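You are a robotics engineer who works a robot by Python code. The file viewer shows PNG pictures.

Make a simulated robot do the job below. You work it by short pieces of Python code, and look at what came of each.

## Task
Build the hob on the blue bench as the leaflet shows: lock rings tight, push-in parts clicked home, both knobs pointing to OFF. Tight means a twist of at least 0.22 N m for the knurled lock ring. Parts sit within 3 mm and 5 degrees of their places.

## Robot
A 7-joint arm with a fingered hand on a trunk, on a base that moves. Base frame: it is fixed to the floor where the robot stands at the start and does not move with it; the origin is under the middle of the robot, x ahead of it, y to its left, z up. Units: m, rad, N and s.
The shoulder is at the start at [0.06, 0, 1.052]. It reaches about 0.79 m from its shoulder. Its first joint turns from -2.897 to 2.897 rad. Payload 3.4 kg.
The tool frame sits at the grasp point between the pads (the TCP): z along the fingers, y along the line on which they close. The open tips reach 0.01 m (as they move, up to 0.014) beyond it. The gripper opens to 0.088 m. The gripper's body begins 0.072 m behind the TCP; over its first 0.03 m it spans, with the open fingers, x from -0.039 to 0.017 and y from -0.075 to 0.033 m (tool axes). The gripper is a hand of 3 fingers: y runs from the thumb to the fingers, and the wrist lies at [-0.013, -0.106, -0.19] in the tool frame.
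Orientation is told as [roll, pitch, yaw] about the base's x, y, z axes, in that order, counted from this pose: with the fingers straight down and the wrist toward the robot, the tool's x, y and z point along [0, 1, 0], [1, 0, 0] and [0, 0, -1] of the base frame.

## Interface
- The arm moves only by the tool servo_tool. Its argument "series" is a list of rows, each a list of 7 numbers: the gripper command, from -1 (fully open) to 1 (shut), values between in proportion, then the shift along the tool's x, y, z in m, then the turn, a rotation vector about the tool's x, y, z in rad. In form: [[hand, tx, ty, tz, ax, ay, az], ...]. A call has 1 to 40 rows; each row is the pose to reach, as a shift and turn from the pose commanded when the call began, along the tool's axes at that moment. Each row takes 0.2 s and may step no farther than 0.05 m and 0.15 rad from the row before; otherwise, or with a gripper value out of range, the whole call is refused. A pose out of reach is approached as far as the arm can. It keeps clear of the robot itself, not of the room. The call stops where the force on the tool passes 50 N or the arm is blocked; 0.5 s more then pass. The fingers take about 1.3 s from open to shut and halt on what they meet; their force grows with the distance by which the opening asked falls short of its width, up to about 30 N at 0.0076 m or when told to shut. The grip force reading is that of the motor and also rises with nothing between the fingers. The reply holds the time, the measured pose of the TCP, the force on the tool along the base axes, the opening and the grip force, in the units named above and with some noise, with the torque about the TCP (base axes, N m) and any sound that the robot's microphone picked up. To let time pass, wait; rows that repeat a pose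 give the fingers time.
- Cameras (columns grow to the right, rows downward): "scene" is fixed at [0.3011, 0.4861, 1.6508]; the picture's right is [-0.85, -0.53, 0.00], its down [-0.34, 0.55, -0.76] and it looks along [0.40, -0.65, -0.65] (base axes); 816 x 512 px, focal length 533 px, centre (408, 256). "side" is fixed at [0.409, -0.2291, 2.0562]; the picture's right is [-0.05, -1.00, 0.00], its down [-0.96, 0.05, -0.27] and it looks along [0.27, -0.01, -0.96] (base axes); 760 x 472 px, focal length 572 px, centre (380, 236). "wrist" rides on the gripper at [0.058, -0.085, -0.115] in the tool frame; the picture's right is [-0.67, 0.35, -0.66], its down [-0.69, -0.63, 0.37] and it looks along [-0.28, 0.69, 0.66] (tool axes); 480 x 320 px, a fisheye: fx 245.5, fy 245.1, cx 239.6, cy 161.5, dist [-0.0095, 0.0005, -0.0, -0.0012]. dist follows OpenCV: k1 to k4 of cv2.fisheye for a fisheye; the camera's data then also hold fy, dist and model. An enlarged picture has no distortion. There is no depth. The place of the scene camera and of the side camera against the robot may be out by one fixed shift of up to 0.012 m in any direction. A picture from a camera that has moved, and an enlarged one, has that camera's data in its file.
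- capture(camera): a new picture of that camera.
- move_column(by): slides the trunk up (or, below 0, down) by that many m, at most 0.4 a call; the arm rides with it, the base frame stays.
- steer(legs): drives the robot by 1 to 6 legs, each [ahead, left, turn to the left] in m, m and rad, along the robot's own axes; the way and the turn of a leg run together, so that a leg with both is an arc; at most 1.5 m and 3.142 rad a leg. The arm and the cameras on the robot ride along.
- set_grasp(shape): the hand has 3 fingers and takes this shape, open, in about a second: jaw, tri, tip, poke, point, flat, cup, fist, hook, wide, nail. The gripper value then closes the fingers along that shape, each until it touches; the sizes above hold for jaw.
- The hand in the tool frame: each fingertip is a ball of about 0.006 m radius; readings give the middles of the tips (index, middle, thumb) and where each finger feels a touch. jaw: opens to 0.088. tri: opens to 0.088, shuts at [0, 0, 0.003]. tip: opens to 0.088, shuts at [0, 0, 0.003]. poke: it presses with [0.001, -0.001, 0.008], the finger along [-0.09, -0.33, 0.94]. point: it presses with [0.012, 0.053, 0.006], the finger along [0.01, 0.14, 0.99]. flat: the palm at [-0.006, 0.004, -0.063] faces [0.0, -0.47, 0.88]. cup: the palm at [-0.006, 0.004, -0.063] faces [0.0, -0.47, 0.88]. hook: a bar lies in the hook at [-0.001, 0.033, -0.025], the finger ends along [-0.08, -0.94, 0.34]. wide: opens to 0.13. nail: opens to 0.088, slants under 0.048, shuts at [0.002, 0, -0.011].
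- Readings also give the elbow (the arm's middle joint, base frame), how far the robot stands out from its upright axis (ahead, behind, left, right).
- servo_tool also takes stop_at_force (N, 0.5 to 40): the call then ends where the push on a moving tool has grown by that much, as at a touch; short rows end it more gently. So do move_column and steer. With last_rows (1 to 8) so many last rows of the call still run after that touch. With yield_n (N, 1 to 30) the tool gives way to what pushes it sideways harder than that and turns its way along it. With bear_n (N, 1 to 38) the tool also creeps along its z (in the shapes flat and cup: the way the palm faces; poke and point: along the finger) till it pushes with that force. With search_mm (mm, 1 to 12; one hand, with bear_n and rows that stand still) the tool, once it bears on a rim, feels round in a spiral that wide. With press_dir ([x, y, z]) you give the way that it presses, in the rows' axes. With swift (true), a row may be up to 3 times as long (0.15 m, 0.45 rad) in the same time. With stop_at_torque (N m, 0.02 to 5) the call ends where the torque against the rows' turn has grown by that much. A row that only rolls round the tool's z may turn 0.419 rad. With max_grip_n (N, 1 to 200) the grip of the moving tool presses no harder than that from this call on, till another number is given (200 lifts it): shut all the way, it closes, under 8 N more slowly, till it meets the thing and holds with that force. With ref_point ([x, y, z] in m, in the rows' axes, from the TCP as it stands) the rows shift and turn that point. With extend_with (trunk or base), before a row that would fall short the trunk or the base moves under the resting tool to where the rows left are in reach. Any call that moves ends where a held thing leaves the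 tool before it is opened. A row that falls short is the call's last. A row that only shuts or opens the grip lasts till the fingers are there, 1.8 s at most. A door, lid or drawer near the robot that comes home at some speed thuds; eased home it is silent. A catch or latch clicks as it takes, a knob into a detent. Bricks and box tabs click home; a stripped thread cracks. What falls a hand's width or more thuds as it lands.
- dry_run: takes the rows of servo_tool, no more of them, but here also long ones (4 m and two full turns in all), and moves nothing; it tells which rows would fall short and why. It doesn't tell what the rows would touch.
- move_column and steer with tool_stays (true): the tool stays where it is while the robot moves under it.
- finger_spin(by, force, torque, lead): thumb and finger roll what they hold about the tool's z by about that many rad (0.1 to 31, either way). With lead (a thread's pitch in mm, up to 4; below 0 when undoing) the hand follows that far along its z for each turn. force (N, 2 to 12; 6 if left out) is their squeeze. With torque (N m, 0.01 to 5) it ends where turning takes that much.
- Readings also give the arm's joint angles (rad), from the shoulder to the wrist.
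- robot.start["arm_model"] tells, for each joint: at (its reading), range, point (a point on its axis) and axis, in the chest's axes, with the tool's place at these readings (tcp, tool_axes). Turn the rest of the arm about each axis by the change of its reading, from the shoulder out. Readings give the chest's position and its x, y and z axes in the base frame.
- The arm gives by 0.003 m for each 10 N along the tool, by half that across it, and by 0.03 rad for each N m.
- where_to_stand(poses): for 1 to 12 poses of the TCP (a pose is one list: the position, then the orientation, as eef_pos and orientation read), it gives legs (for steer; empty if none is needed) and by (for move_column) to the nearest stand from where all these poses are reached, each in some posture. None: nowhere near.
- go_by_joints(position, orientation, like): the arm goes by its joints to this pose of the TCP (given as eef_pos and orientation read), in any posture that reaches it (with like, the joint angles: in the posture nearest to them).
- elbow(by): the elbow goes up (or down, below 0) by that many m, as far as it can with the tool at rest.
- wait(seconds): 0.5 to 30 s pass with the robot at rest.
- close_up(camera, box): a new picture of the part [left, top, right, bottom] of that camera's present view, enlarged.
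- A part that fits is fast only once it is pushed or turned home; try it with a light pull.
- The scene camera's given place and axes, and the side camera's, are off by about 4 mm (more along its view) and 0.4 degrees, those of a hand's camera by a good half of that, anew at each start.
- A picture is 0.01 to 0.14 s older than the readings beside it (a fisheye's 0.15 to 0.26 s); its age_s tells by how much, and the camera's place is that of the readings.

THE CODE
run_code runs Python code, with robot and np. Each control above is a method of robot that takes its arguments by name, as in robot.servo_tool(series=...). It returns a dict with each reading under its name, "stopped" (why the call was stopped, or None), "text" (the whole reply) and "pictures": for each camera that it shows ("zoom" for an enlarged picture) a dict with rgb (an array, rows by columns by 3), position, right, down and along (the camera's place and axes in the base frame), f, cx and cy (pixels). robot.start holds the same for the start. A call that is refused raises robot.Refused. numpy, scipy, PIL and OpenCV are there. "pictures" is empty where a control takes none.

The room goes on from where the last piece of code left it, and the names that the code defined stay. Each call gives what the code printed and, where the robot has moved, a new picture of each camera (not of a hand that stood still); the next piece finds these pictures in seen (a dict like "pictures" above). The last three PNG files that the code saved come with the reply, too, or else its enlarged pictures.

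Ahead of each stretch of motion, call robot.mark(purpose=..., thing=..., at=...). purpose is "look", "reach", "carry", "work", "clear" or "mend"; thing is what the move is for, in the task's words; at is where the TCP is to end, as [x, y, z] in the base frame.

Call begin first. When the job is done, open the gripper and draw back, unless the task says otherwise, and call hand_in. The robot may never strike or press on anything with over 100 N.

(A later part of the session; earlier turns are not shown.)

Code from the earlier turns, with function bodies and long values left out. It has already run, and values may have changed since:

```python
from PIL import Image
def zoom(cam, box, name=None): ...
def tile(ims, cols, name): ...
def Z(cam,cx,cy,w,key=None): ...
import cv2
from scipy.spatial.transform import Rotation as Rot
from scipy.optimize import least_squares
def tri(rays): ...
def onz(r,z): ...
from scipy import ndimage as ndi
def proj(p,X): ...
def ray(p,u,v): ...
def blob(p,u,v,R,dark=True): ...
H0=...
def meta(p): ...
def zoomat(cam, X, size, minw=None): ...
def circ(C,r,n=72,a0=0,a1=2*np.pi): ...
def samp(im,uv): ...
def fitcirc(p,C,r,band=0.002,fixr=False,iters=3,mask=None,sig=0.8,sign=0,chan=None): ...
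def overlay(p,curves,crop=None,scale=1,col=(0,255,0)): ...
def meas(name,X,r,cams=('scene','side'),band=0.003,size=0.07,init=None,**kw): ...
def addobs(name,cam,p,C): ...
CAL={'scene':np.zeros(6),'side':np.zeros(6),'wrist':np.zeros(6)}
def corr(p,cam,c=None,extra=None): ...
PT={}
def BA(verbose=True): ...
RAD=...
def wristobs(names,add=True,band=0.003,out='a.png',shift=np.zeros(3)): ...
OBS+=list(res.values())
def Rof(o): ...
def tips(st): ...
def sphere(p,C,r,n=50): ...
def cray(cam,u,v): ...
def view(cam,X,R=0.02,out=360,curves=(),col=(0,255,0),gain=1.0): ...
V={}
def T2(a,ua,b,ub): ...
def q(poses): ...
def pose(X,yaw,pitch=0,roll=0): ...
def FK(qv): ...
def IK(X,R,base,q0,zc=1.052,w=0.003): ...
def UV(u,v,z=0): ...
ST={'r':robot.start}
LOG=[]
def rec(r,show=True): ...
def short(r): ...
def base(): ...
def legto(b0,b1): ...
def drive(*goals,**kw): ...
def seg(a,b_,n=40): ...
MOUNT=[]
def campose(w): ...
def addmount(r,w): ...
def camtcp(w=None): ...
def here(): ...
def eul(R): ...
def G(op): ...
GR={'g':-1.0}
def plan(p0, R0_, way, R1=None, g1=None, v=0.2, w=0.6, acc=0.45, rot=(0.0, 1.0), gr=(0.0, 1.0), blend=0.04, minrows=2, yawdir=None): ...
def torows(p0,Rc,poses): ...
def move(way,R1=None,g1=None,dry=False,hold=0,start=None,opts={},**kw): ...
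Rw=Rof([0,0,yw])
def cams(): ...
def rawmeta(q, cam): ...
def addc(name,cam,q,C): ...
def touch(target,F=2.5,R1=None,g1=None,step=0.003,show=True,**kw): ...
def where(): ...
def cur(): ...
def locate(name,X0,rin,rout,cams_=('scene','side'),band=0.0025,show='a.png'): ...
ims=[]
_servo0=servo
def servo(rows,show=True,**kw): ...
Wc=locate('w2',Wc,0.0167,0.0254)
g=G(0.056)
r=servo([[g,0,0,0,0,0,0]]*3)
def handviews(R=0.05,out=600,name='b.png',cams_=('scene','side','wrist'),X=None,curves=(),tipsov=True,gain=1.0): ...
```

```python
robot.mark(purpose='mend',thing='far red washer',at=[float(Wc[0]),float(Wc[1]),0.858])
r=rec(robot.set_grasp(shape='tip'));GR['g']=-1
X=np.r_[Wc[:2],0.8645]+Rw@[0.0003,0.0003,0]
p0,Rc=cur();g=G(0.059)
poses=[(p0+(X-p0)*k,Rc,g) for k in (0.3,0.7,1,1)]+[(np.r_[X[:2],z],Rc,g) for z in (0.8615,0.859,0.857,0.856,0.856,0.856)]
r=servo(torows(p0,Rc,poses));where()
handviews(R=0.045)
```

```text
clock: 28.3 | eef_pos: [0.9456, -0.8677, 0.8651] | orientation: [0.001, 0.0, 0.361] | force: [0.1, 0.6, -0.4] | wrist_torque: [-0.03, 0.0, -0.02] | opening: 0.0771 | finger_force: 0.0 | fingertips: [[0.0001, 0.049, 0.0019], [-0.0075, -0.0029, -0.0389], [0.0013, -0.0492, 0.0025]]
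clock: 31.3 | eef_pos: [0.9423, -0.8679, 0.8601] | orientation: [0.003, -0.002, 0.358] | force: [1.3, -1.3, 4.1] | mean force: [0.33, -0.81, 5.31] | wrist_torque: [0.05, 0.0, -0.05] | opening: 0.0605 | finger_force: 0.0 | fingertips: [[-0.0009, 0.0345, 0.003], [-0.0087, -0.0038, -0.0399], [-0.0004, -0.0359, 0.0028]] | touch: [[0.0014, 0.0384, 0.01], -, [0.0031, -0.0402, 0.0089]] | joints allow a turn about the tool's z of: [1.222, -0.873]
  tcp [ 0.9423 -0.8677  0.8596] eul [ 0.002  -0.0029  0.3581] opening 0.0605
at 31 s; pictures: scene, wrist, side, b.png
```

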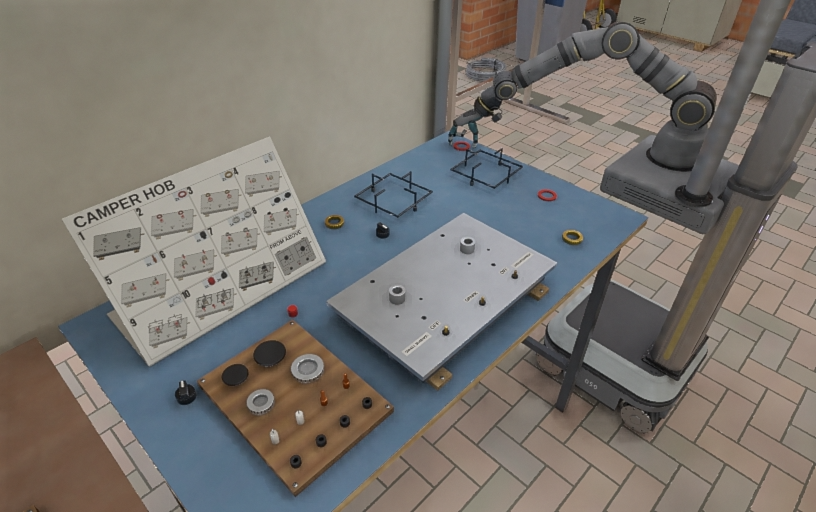

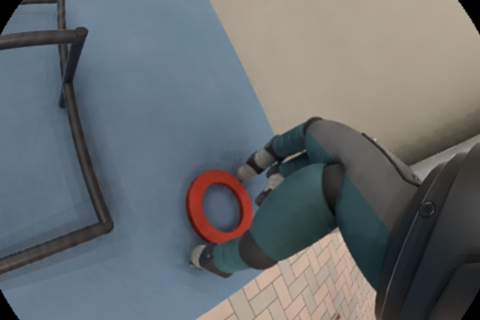

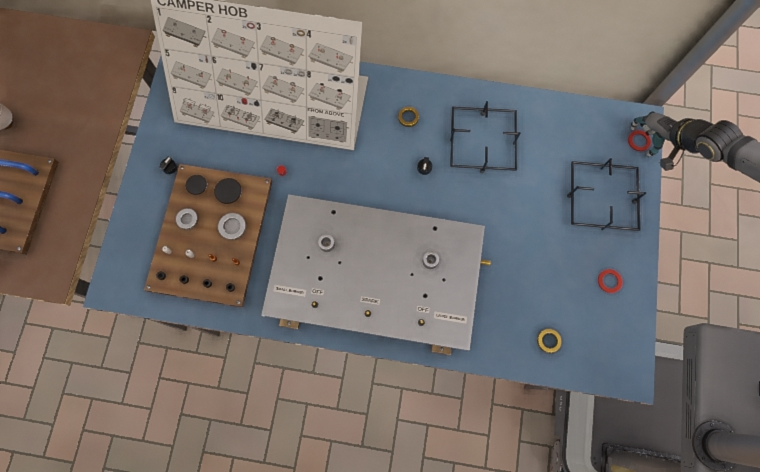

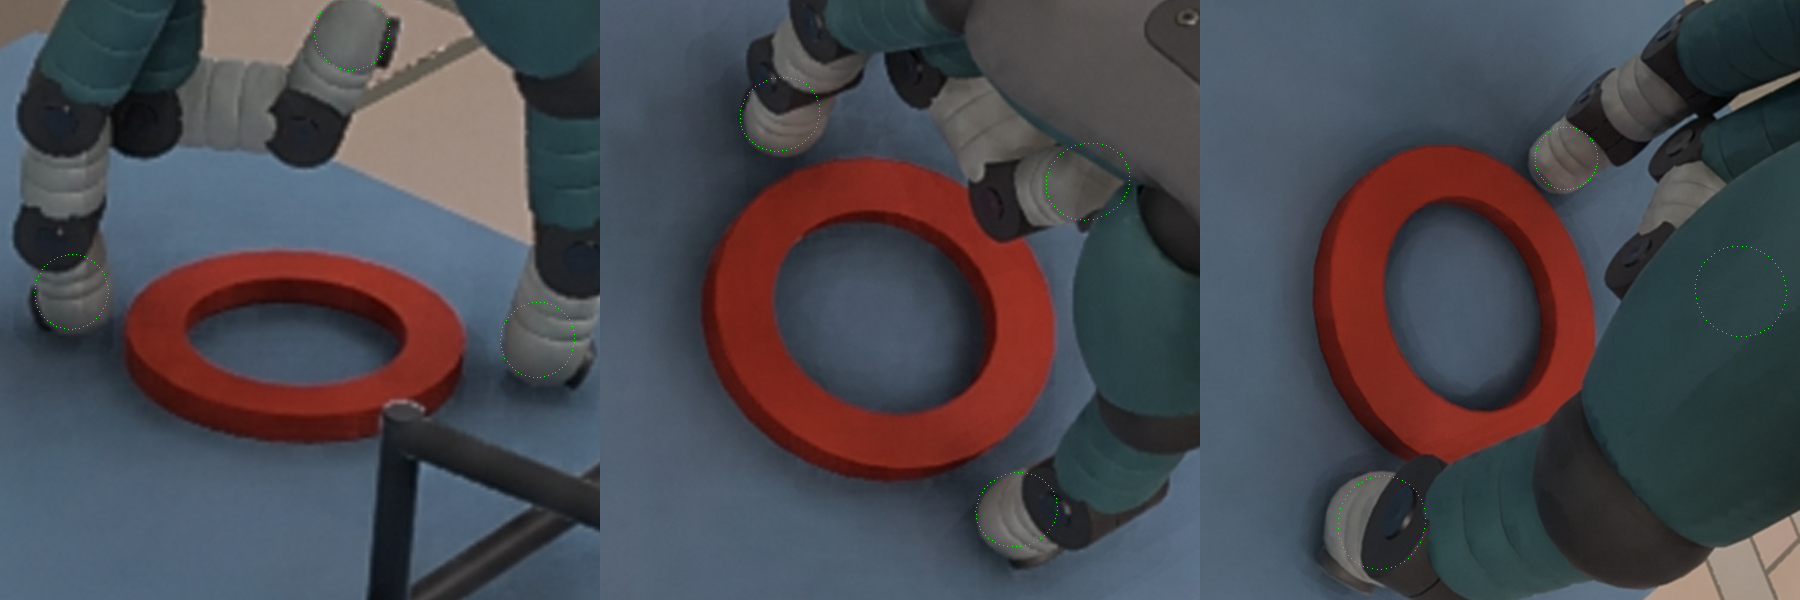

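```python
g=G(0.046)
r=servo([[G(0.054),0,0,0,0,0,0],[g,0,0,0,0,0,0],[g,0,0,0,0,0,0],[g,0,0,0,0,0,0]],max_grip_n=4);where()
handviews(R=0.045)
```

```text
clock: 32.7 | eef_pos: [0.9421, -0.8675, 0.8605] | orientation: [0.003, -0.002, 0.36] | force: [0.2, -0.8, 5.7] | mean force: [0.12, -0.12, 5.61] | wrist_torque: [0.04, 0.0, 0.0] | opening: 0.0461 | finger_force: 3.1 | fingertips: [[0.0005, 0.0284, 0.0027], [-0.0071, -0.0033, -0.0464], [0.0003, -0.0302, 0.003]] | touch: [[0.0012, 0.0275, 0.0082], -, [0.002, -0.0303, 0.0082]] | joints allow a turn about the tool's z of: [1.222, -0.873]
  tcp [ 0.9421 -0.8673  0.8601] eul [ 0.0022 -0.0026  0.3596] opening 0.0461
at 33 s; pictures: scene, wrist, side, b.png
```

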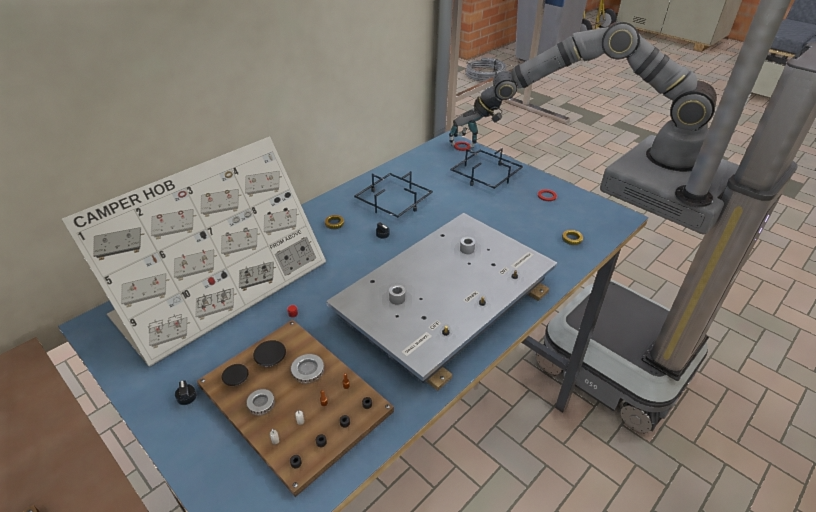

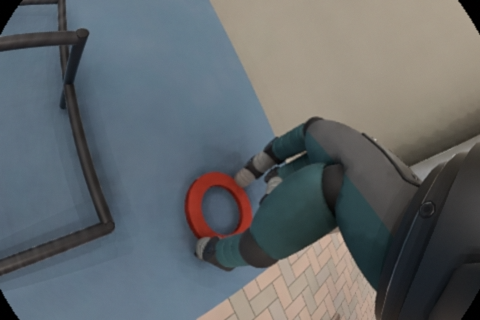

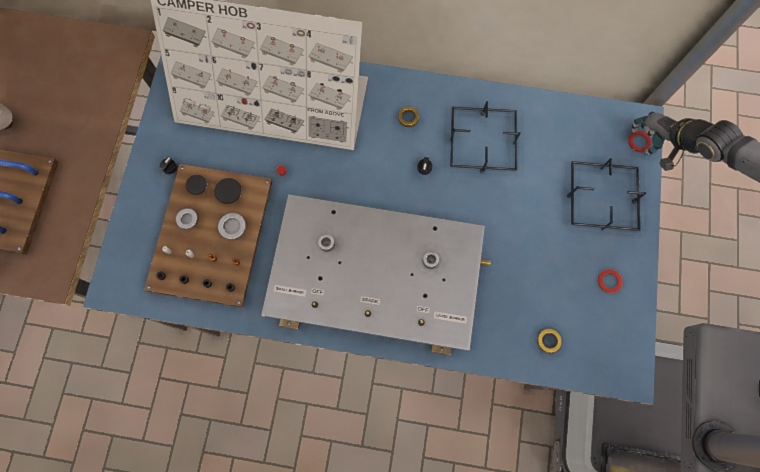

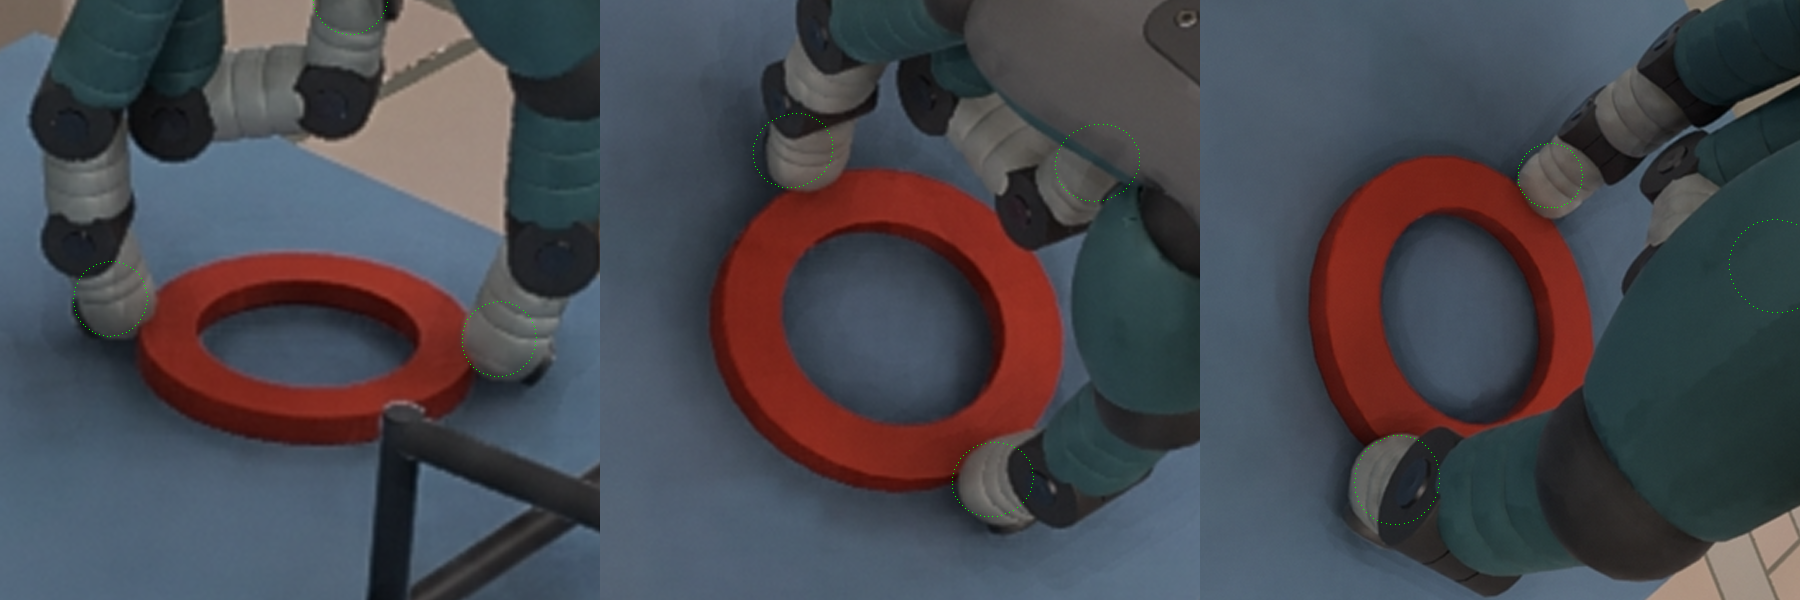

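```python
robot.mark(purpose='carry',thing='far red washer to the right burner neck',at=[float(PT['nR'][0]),float(PT['nR'][1]),0.92])
r=servo([[g,0,0,-z,0,0,0] for z in (0.002,0.005,0.009,0.014,0.018)]);where()
handviews(R=0.045)
```

```text
clock: 34.2 | eef_pos: [0.942, -0.8667, 0.8742] | orientation: [0.003, 0.0, 0.36] | force: [0.5, 0.1, -0.4] | wrist_torque: [0.02, 0.03, 0.02] | opening: 0.0463 | finger_force: 1.7 | fingertips: [[0.0003, 0.0289, 0.0035], [-0.007, -0.0026, -0.0419], [0.0003, -0.0302, 0.003]] | touch: [[0.0006, 0.0248, 0.0062], -, [-0.0001, -0.0251, 0.0059]] | joints allow a turn about the tool's z of: [1.222, -0.873]
  tcp [ 0.9419 -0.8669  0.8748] eul [0.0027 0.0005 0.3595] opening 0.0463
at 34 s; pictures: scene, wrist, side, b.png
```

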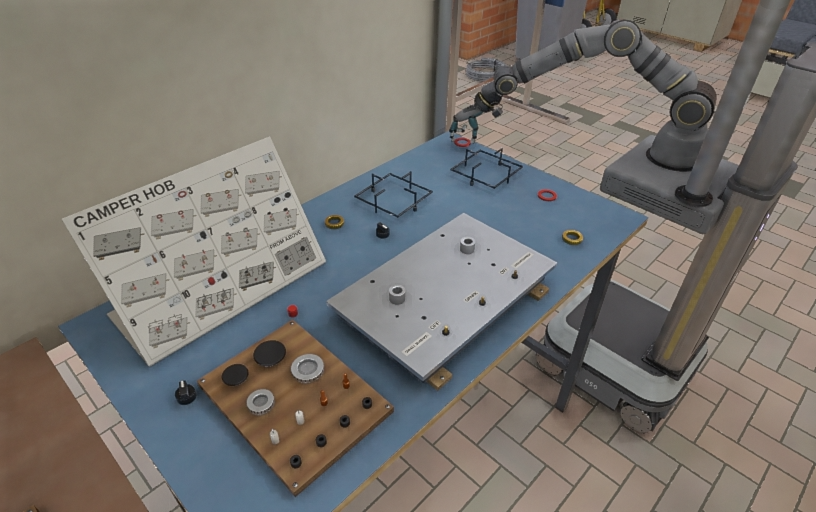

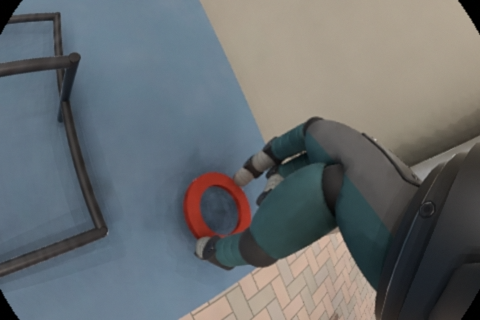

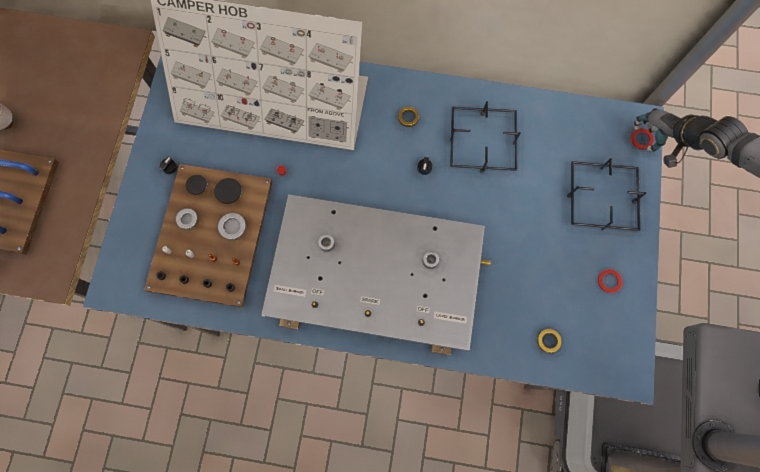

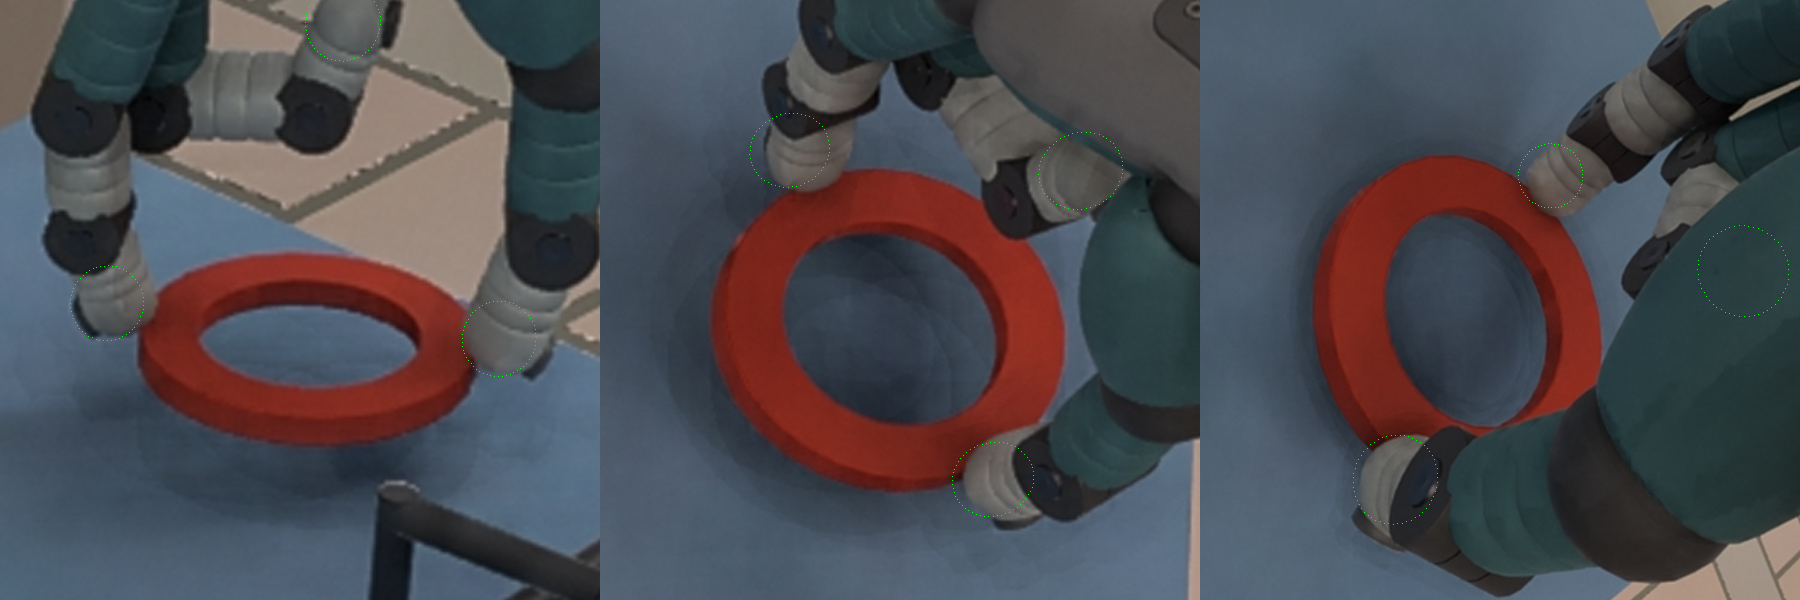

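```python
robot.mark(purpose='carry',thing='far red washer to the left burner neck',at=[float(PT['nL'][0]),float(PT['nL'][1]),0.92])
def heldcirc(rin,C0,cams_=('wrist',),out='b.png',rout=None):
    pass
p0,Rc=cur();wa=V['hv','wrist']
move([p0+[0,0,0.07],UV(1.06,-0.60,0.965)],v=0.12,acc=0.25,blend=0.04);where()
handviews(R=0.045)
```

```text
clock: 36.4 | eef_pos: [0.9089, -0.8133, 0.9652] | orientation: [0.001, 0.0, 0.36] | force: [-0.1, -0.4, -0.3] | wrist_torque: [-0.05, 0.0, 0.03] | opening: 0.0464 | finger_force: 1.2 | fingertips: [[-0.0005, 0.0276, 0.0043], [-0.0068, -0.0032, -0.0416], [0.0, -0.0301, 0.0034]] | touch: [[0.0001, 0.0241, 0.0063], -, [0.0005, -0.0248, 0.0063]] | joints allow a turn about the tool's z of: [1.222, -1.047]
  tcp [ 0.9086 -0.8128  0.9648] eul [0.001  0.0002 0.3601] opening 0.0464
at 36 s; pictures: scene, wrist, side, b.png
```

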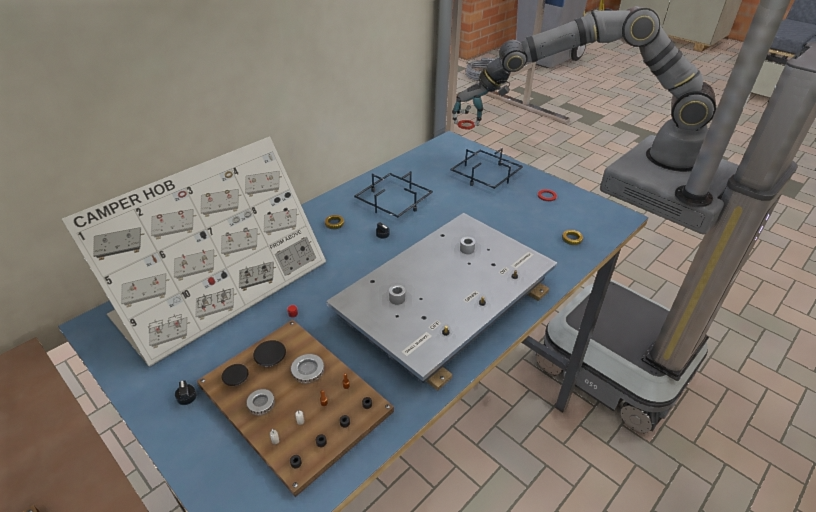

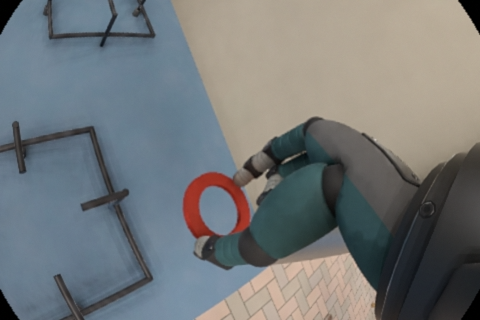

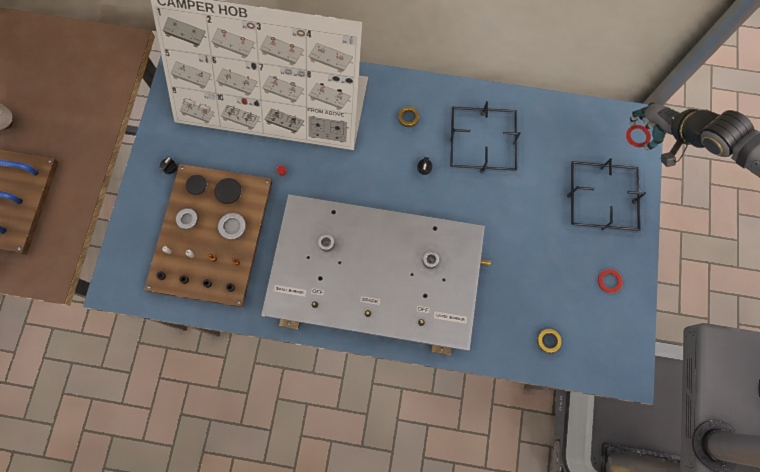

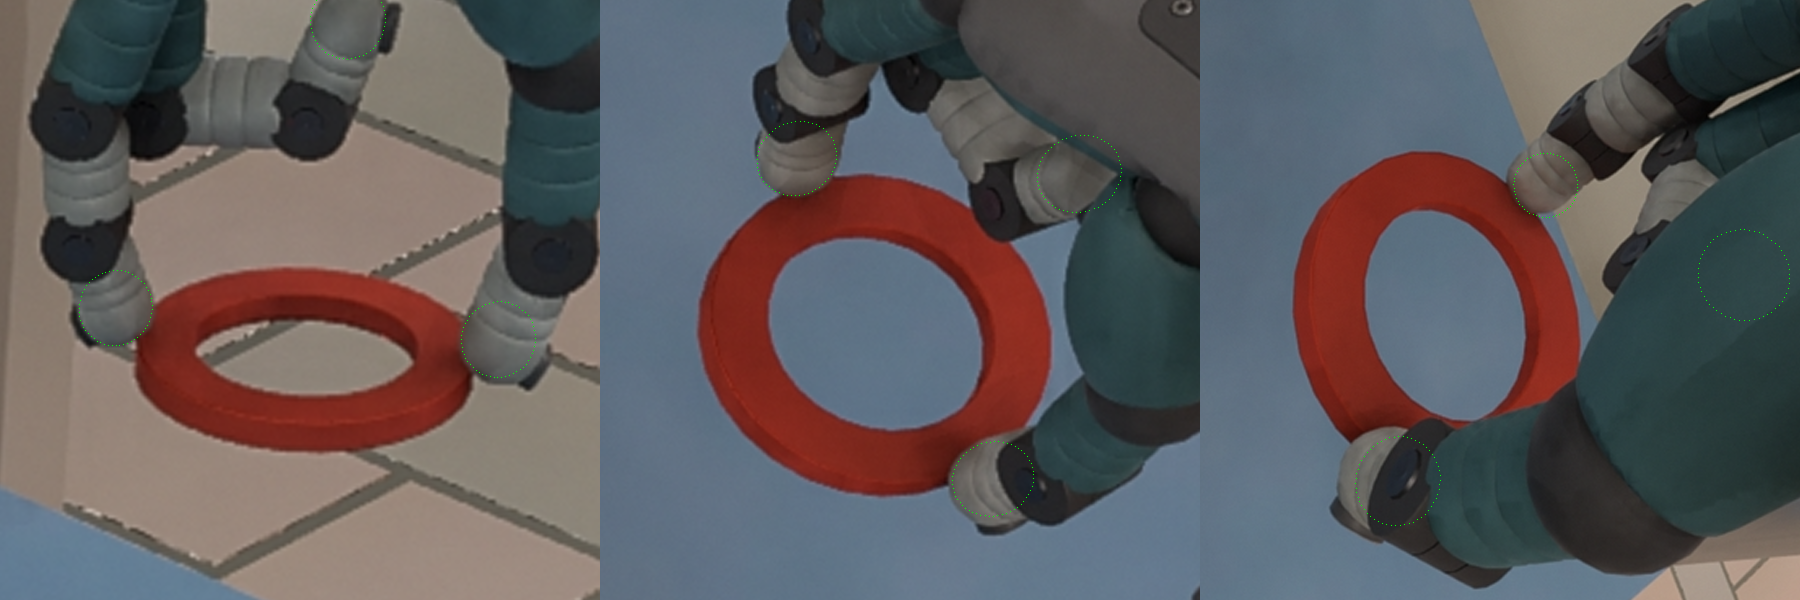

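```python
def circ3(C,n,r,N=72,h=0):
    n=np.array(n,float)/np.linalg.norm(n);e1=np.cross([0,1,0],n);e1/=np.linalg.norm(e1);e2=np.cross(n,e1)
    a=np.linspace(0,2*np.pi,N,endpoint=False);D=np.outer(np.cos(a),e1)+np.outer(np.sin(a),e2)
    return np.array(C)+n*h+r*D,D
def fit3(views,C,radii,n=(0,0,1),bands=(6,4,3,2.5),tilt=True,sig=1.2,scale=0.6,zsd=None):
    # fit concentric circles (r, height) of known size to edges in one or more pictures; band in pixels
    ims=[ndi.gaussian_filter(p['rgb'].astype(float),(sig,sig,0)) for p in views]
    x=np.r_[C,n[0]/n[2],n[1]/n[2]].astype(float);x00=x.copy()
    for band in bands:
        data=[]
        for p,im in zip(views,ims):
            for r,h in radii:
                X,D=circ3(x[:3],[x[3],x[4],1],r,90,h);uv=proj(p,X);t=np.roll(uv,-1,0)-np.roll(uv,1,0);nr=np.c_[t[:,1],-t[:,0]];nr/=np.linalg.norm(nr,axis=1)[:,None]
                ts=np.linspace(-band,band,33)
                s=samp(im,(uv[:,None]+ts[None,:,None]*nr[:,None]).reshape(-1,2)).reshape(90,33,-1)
                gm=np.linalg.norm(np.gradient(s,ts,axis=1),axis=2);i=np.argmax(gm,1);ok=(i>0)&(i<32);i=np.clip(i,1,31);ar=np.arange(90)
                den=gm[ar,i-1]-2*gm[ar,i]+gm[ar,i+1];o=np.where(den<0,0.5*(gm[ar,i-1]-gm[ar,i+1])/np.minimum(den,-1e-9),0)
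                tgt=uv+nr*(ts[i]+np.clip(o,-1,1)*(ts[1]-ts[0]))[:,None];w=ok*np.clip(gm[ar,i]/4,0,1)
                data.append((p,r,h,tgt,nr,w))
        def f(y):
            out=[(((proj(p,circ3(y[:3],[y[3],y[4],1],r,90,h)[0])-tgt)*nr).sum(1))*w for p,r,h,tgt,nr,w in data]
            out.append((y[3:]-x00[3:])*(3 if tilt else 1e5))
            if zsd: out.append([(y[2]-x00[2])/zsd])
            return np.concatenate(out)
        s=least_squares(f,x,loss='cauchy',f_scale=scale*band/2.5,x_scale=[1e-3]*3+[0.03]*2);x=s.x
    n=np.array([x[3],x[4],1]);n/=np.linalg.norm(n)
    res=np.abs(f(x));return x[:3],n,np.mean(res[res>0]<0.7)
def incam(p,X): return np.array([p['right'],p['down'],p['along']])@(X-p['position'])
WR=[(0.0167,0),(0.0254,0)]
ims=[]
for p,l in ((wa,LOG[-2]),(V['hv','wrist'],LOG[-1])):
    pc,Rc=camtcp({'position':l['wpose'][0],'right':l['wpose'][1][:,0],'down':l['wpose'][1][:,1],'along':l['wpose'][1][:,2]})
    C,n,q_=fit3([p],pc+Rc@[0,0,0.006],WR,bands=(12,8,5,3,2.5));print(incam(p,C)*1e3,Rc.T@(C-pc)*1e3,Rc.T@n,q_)
    ims.append(overlay(p,[circ3(C,n,r,150)[0] for r,h in WR]))
tile(ims,2,'a.png')
```

```text
[-11.0829  30.817  154.1066] [ 0.5092 -1.119   5.5126] [ 0.0097  0.0037 -0.9999] 0.8452380952380952
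[-11.5312  30.7102 154.1149] [ 0.8797 -1.2025  5.7738] [ 0.0105  0.0082 -0.9999] 0.7195121951219512
at 36 s; pictures: a.png
```

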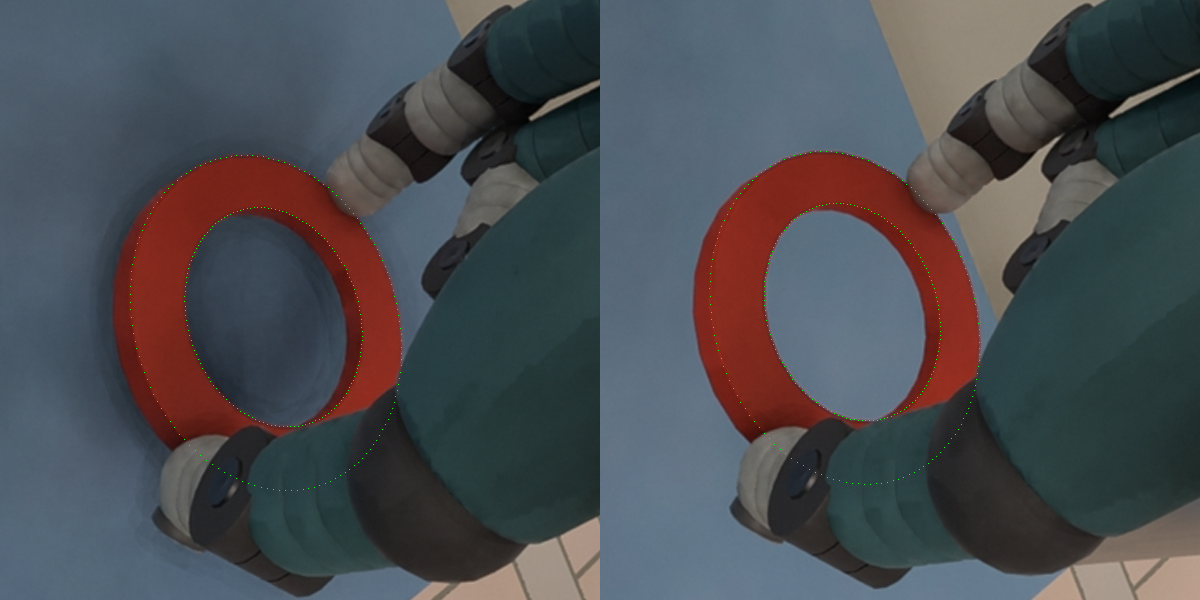

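```python
def held(radii,z0,name='a.png',xy=(0,0),n=(0,0,-1),R=0.045,bands=(12,8,5,3,2.5),tilt=True):
    pc,Rc=camtcp();p=view('wrist',pc+Rc@[xy[0],xy[1],z0],R,600)
    C,n,q_=fit3([p],pc+Rc@[xy[0],xy[1],z0],radii,n=Rc@np.array(n,float),bands=bands,tilt=tilt)
    print('held: in tool',Rc.T@(C-pc)*1e3,'axis',Rc.T@n,'q',round(q_,2))
    if name: Image.fromarray(overlay(p,[circ3(C,n,r,150,h)[0] for r,h in radii])).save(name)
    return Rc.T@(C-pc),Rc.T@n
rec(robot.wait(seconds=1.5));held(WR,0.006);
```

```text
clock: 37.9 | eef_pos: [0.9085, -0.8132, 0.9654] | orientation: [0.003, 0.0, 0.36] | force: [0.6, 0.5, 0.5] | mean force: [0.17, -0.17, -0.01] | wrist_torque: [0.01, 0.0, -0.02] | opening: 0.0464 | finger_force: 1.1 | fingertips: [[-0.0005, 0.0276, 0.0043], [-0.0068, -0.0032, -0.0416], [0.0, -0.0301, 0.0034]] | touch: [[-0.0003, 0.0245, 0.0056], -, [0.0014, -0.0243, 0.0067]]
held: in tool [ 0.8897 -1.1988  5.7661] axis [ 0.0092  0.0076 -0.9999] q 0.76
at 38 s; pictures: scene, wrist, side, a.png
```

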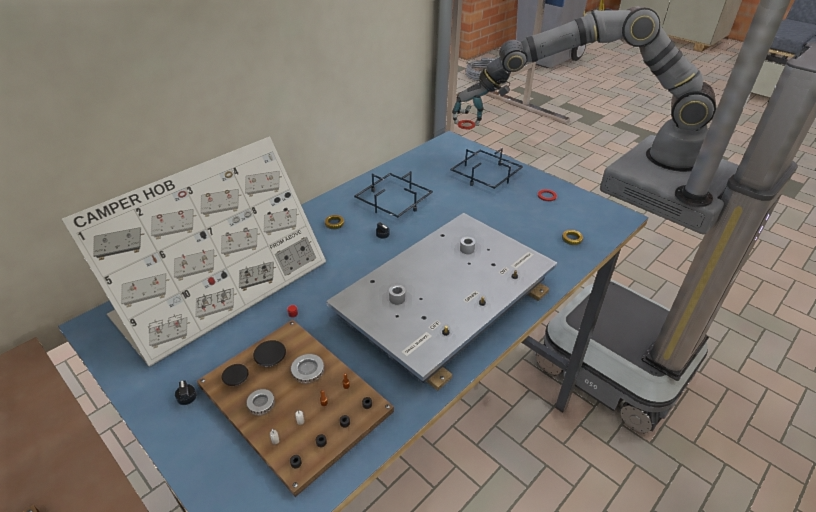

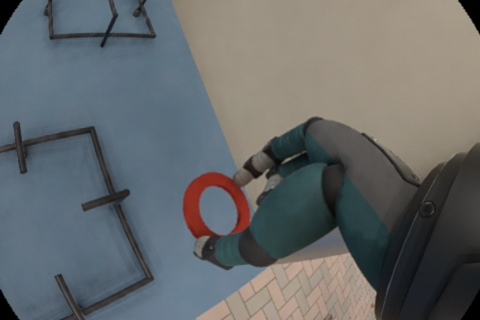

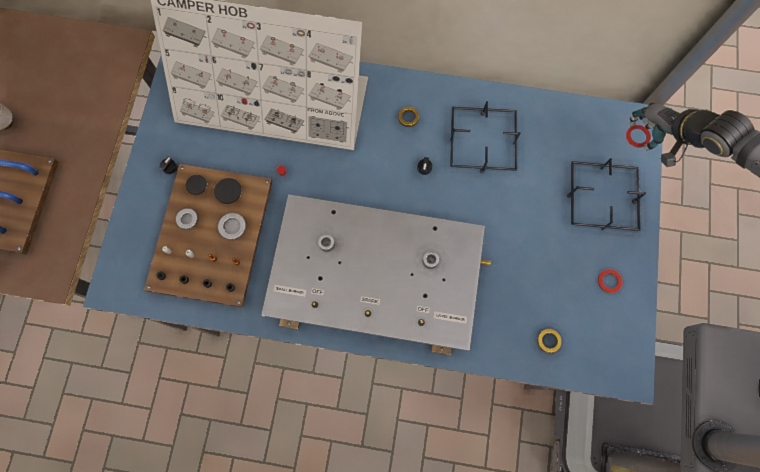

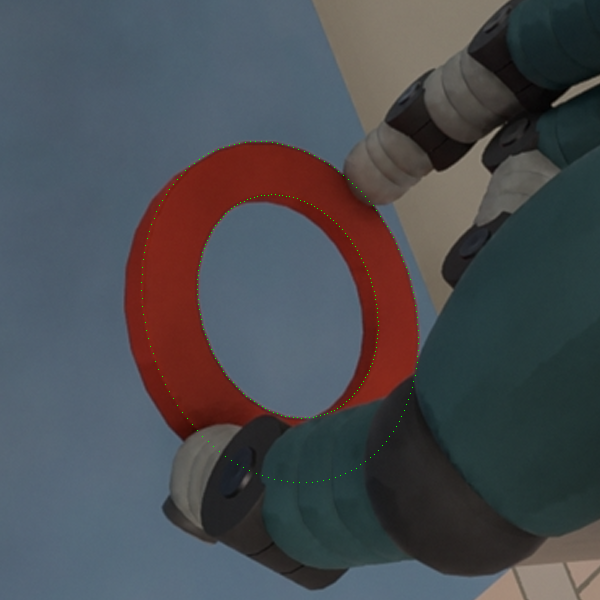

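```python
r=drive((0.245,-0.96),(0.25,-0.33));addmount(r,robot.capture(camera='wrist')['pictures']['wrist']);where();hc,hn=held(WR,0.006)
```

```text
clock: 43.3 | eef_pos: [0.7799, -0.14, 0.964] | orientation: [0.0, 0.001, 0.351] | force: [0.6, 0.3, -0.6] | wrist_torque: [0.0, 0.0, -0.01] | opening: 0.0464 | finger_force: 1.0 | fingertips: [[-0.0005, 0.0276, 0.0043], [-0.0068, -0.0032, -0.0416], [0.0, -0.0301, 0.0034]] | touch: [[0.0007, 0.0242, 0.0068], -, [0.0014, -0.025, 0.0057]]
base uv [ 0.2549 -0.322 ] heading off -0.00747527546174126
  tcp [ 0.7794 -0.1401  0.9645] eul [0.0004 0.0012 0.351 ] opening 0.0464
held: in tool [ 0.7636 -1.0813  6.0861] axis [ 0.0085  0.0032 -1.    ] q 0.77
at 43 s; pictures: scene, wrist, side, a.png
```

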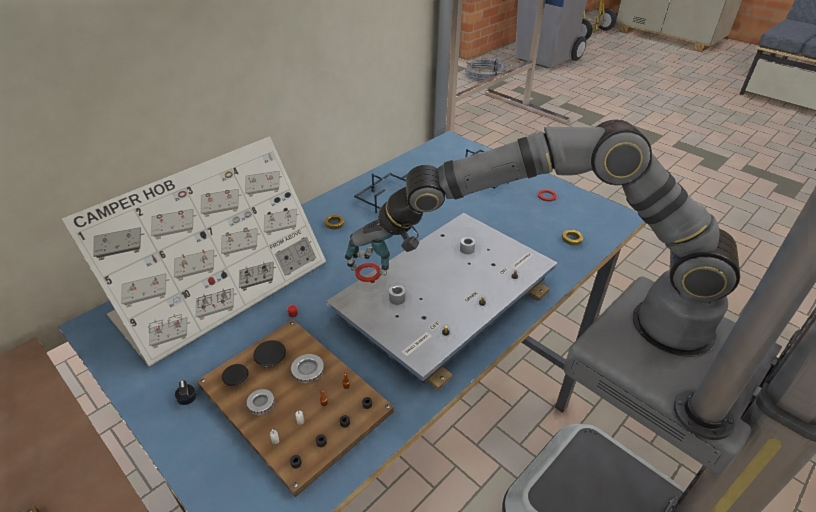

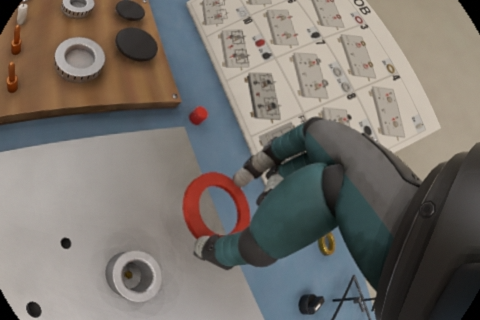

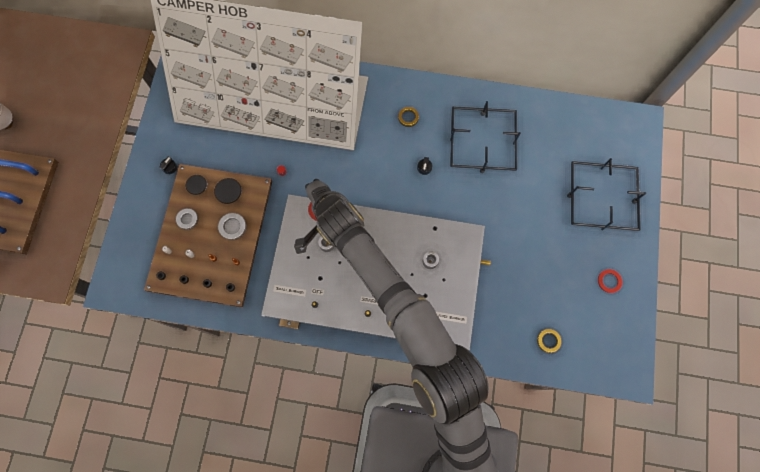

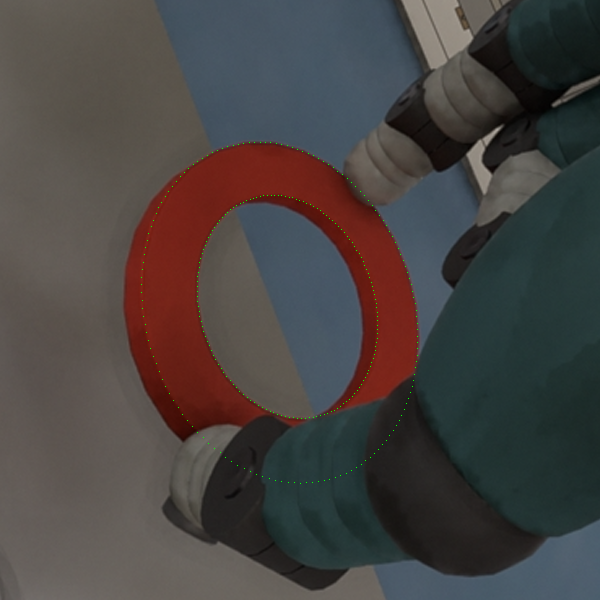

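```python
EX={'wrist':None,'key':None}
def wraw(): return robot.capture(camera='wrist')['pictures']['wrist']
def wkey(p): return tuple(np.round(p['position'],5))
_corr0=corr
def corr(p,cam,c=None,extra=None):
    if cam=='wrist' and extra is None and EX['key']==wkey(p): extra=EX['wrist']
    return _corr0(p,cam,c,extra)
def localize(names,add=True,show='l.png',band=0.003,quiet=False):
    full=wraw();EX['key']=None;obs={}
    for it in range(2):
        ims=[];obs={}
        for n in names:
            u,v=proj(corr(full,'wrist'),PT[n])[0]
            if not(8<u<472 and 8<v<312) or np.hypot(u-240,v-160)>255: continue
            if it==0 or n not in pics:
                if it==0 and n==names[0]: pics={}
                try: pics
                except NameError: pics={}
                pics[n]=zoomat('wrist',PT[n],max(RAD[n]*3.5,0.03),minw=30)
            pc=corr(pics[n],'wrist')
            C,rr,e=fitcirc(pc,PT[n],RAD[n],band=band if it==0 else 0.0012,iters=4,sig=1.5)
            good=e<0.12 and abs(rr-RAD[n])<0.00045
            if good: obs[n]=proj(pc,C)[0]
            if it==1:
                im=cv2.resize(overlay(pc,[circ(C,rr,200)],col=(0,255,0) if good else (255,0,0)),(240,240),interpolation=cv2.INTER_AREA);ims.append(im)
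                if not good and not quiet: print('  rejected',n,round(rr*1e3,2),round(e,2))
        def f(x):
            out=[x/np.array([.001]*3+[.002]*3)]
            for n,uv in obs.items():
                o,d=ray(_corr0(pics[n],'wrist',None,x),*uv);out.append(np.cross(PT[n]-o,d)/0.0001)
            return np.concatenate(out)
        s=least_squares(f,np.zeros(6),x_scale=1e-3,loss='soft_l1',f_scale=2);EX['wrist']=s.x;EX['key']=wkey(full)
    if show and ims: tile(ims,6,show)
    if add and len(obs)>=2:
        for n,uv in obs.items(): OBS.append((n,'wrist',meta(pics[n]),uv[0]-.5,uv[1]-.5))
    print('localized with',list(obs),'corr',np.round(s.x*1e3,2),'res mm',np.round(np.linalg.norm(f(s.x)[6:].reshape(-1,3),axis=1)*0.1,2))
    return len(obs)
def camtcp(w=None):
    # TCP pose that belongs to the (corrected) hand camera pose
    if w is None: w=wraw()
    t=np.mean([m[0] for m in MOUNT],0);Rm=Rot.from_matrix([m[1] for m in MOUNT]).mean().as_matrix()
    t=t+Rm@CAL['wrist'][:3];Rm=Rm@Rot.from_rotvec(CAL['wrist'][3:]).as_matrix()
    p,R=campose(corr(w,'wrist'));Rt=R@Rm.T;return p-Rt@t,Rt
def cur():
    if EX['key']==wkey(wraw()): return camtcp()
    a,Ra=here();b,Rb_=camtcp();return 0.6*a+0.4*b,Rot.from_matrix([Ra,Rb_]).mean().as_matrix()
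for k in H0: RAD[k]=0.00518 if k[0]=='g' else 0.00367
RAD['nL']=RAD['nR']=0.0159;RAD['crL']=0.029;RAD['crS']=0.0225
for k in ('g1','g2','g3','g4'): RAD[k]=0.0084
localize(['nL','eL','gFL','pL','crL','crS','r2']);BA(False);localize(['nL','eL','gFL','pL','crL','crS','r2'],add=False);where();print(CAL['wrist']*1e3,PT['nL'])
hc,hn=held(WR,0.006)
```

```text
rejected r2 23.81 0.2
localized with ['nL', 'eL', 'gFL', 'crL'] corr [ 0.32  1.4   0.34 -0.3   1.67  1.65] res mm [0.08 0.05 0.02 0.03]
  rejected r2 23.77 0.15
localized with ['nL', 'eL', 'gFL', 'crL'] corr [-0.01  0.76  0.19  0.28  0.89  1.35] res mm [0.06 0.04 0.01 0.02]
  tcp [ 0.7787 -0.1408  0.965 ] eul [0.0012 0.0003 0.35  ] opening 0.0464
[-0.0814  0.5906 -0.3354 -2.8497  1.382  -1.386 ] [ 0.7142 -0.1478  0.9335]
held: in tool [ 0.3258 -2.315   6.0598] axis [ 0.0089  0.0035 -1.    ] q 0.8
at 43 s; pictures: l.png, a.png
```

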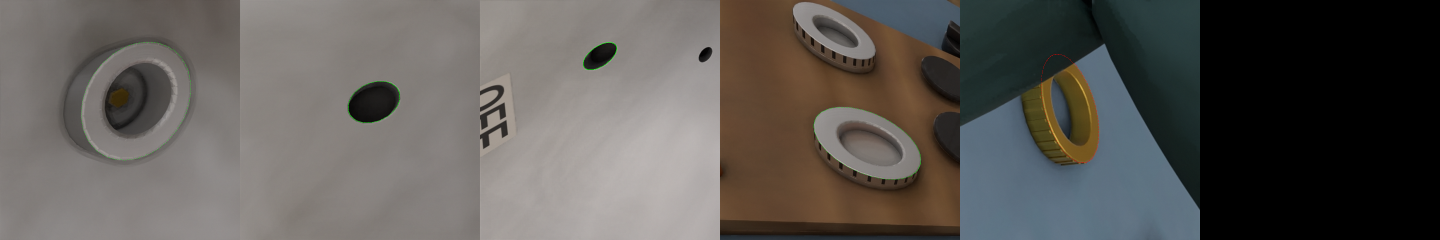

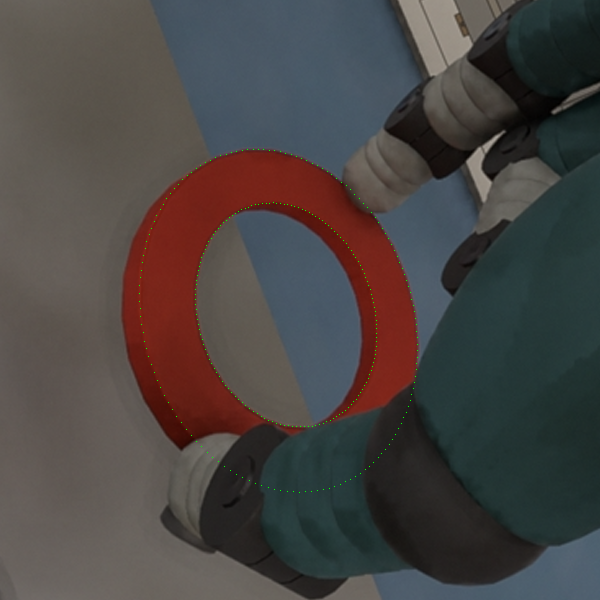

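```python
import inspect
def held2(radii,c0,cams_=('wrist','scene'),name='a.png',n=(0,0,-1),R=0.045,bands=(12,8,5,3,2.5),tilt=True,extra=()):
    pc,Rc=camtcp();X=pc+Rc@np.array(c0,float);vs=[view(c,X,R,600) for c in cams_]
    C,n,q_=fit3(vs,X,radii,n=Rc@np.array(n,float),bands=bands,tilt=tilt)
    print('held: world',C,'tilt deg',np.round(np.degrees(n[:2]),2),'| in tool',np.round(Rc.T@(C-pc)*1e3,2),'q',round(q_,2))
    if name: tile([overlay(p,[circ3(C,n,r,150,h)[0] for r,h in radii]+list(extra)) for p in vs],len(vs),name)
    return C,n,Rc.T@(C-pc)
C,n,hc=held2(WR,[0,-0.001,0.006])
p0,Rc=cur()
tgt=np.r_[PT['nL'][:2],PT['nL'][2]+0.005+0.005]+(p0-C)
robot.mark(purpose='carry',thing='red washer onto the left burner neck',at=[float(tgt[0]),float(tgt[1]),0.921])
move([tgt+[0,0,0.013],tgt],v=0.08,acc=0.2,blend=0.012);where()
localize(['eL','gFL','gBL','pL','crL','crS']);where();C,n,hc=held2(WR,hc,extra=[circ(PT['nL'],0.0159,150)]);print((C-PT['nL'])*1e3)
```

```text
held: world [ 0.7776 -0.1414  0.9573] tilt deg [-1.11  0.79] | in tool [-0.17 -1.21  7.65] q 0.53
clock: 45.2 | eef_pos: [0.7156, -0.1482, 0.9495] | orientation: [0.0, -0.001, 0.351] | force: [0.0, -0.3, 0.1] | wrist_torque: [-0.02, 0.01, 0.02] | opening: 0.0463 | finger_force: 0.1 | fingertips: [[0.0004, 0.029, 0.0044], [-0.0072, -0.0031, -0.0397], [-0.0002, -0.0295, 0.0033]] | joints allow a turn about the tool's z of: [1.745, -1.745]
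  tcp [ 0.7162 -0.1482  0.9497] eul [ 0.0007 -0.0002  0.3501] opening 0.0463
localized with ['eL', 'gFL', 'gBL', 'pL', 'crL'] corr [-1.27 -0.45 -1.09 -0.04  0.26 -1.29] res mm [0.02 0.08 0.05 0.03 0.03]
  tcp [ 0.7157 -0.1473  0.9501] eul [0.0004 0.0009 0.35  ] opening 0.0463
held: world [ 0.7142 -0.1483  0.9429] tilt deg [0.66 2.27] | in tool [-0.39 -1.72  7.18] q 0.71
[ 0.0573 -0.4478  9.4152]
at 45 s; pictures: scene, wrist, side, l.png, a.png
```

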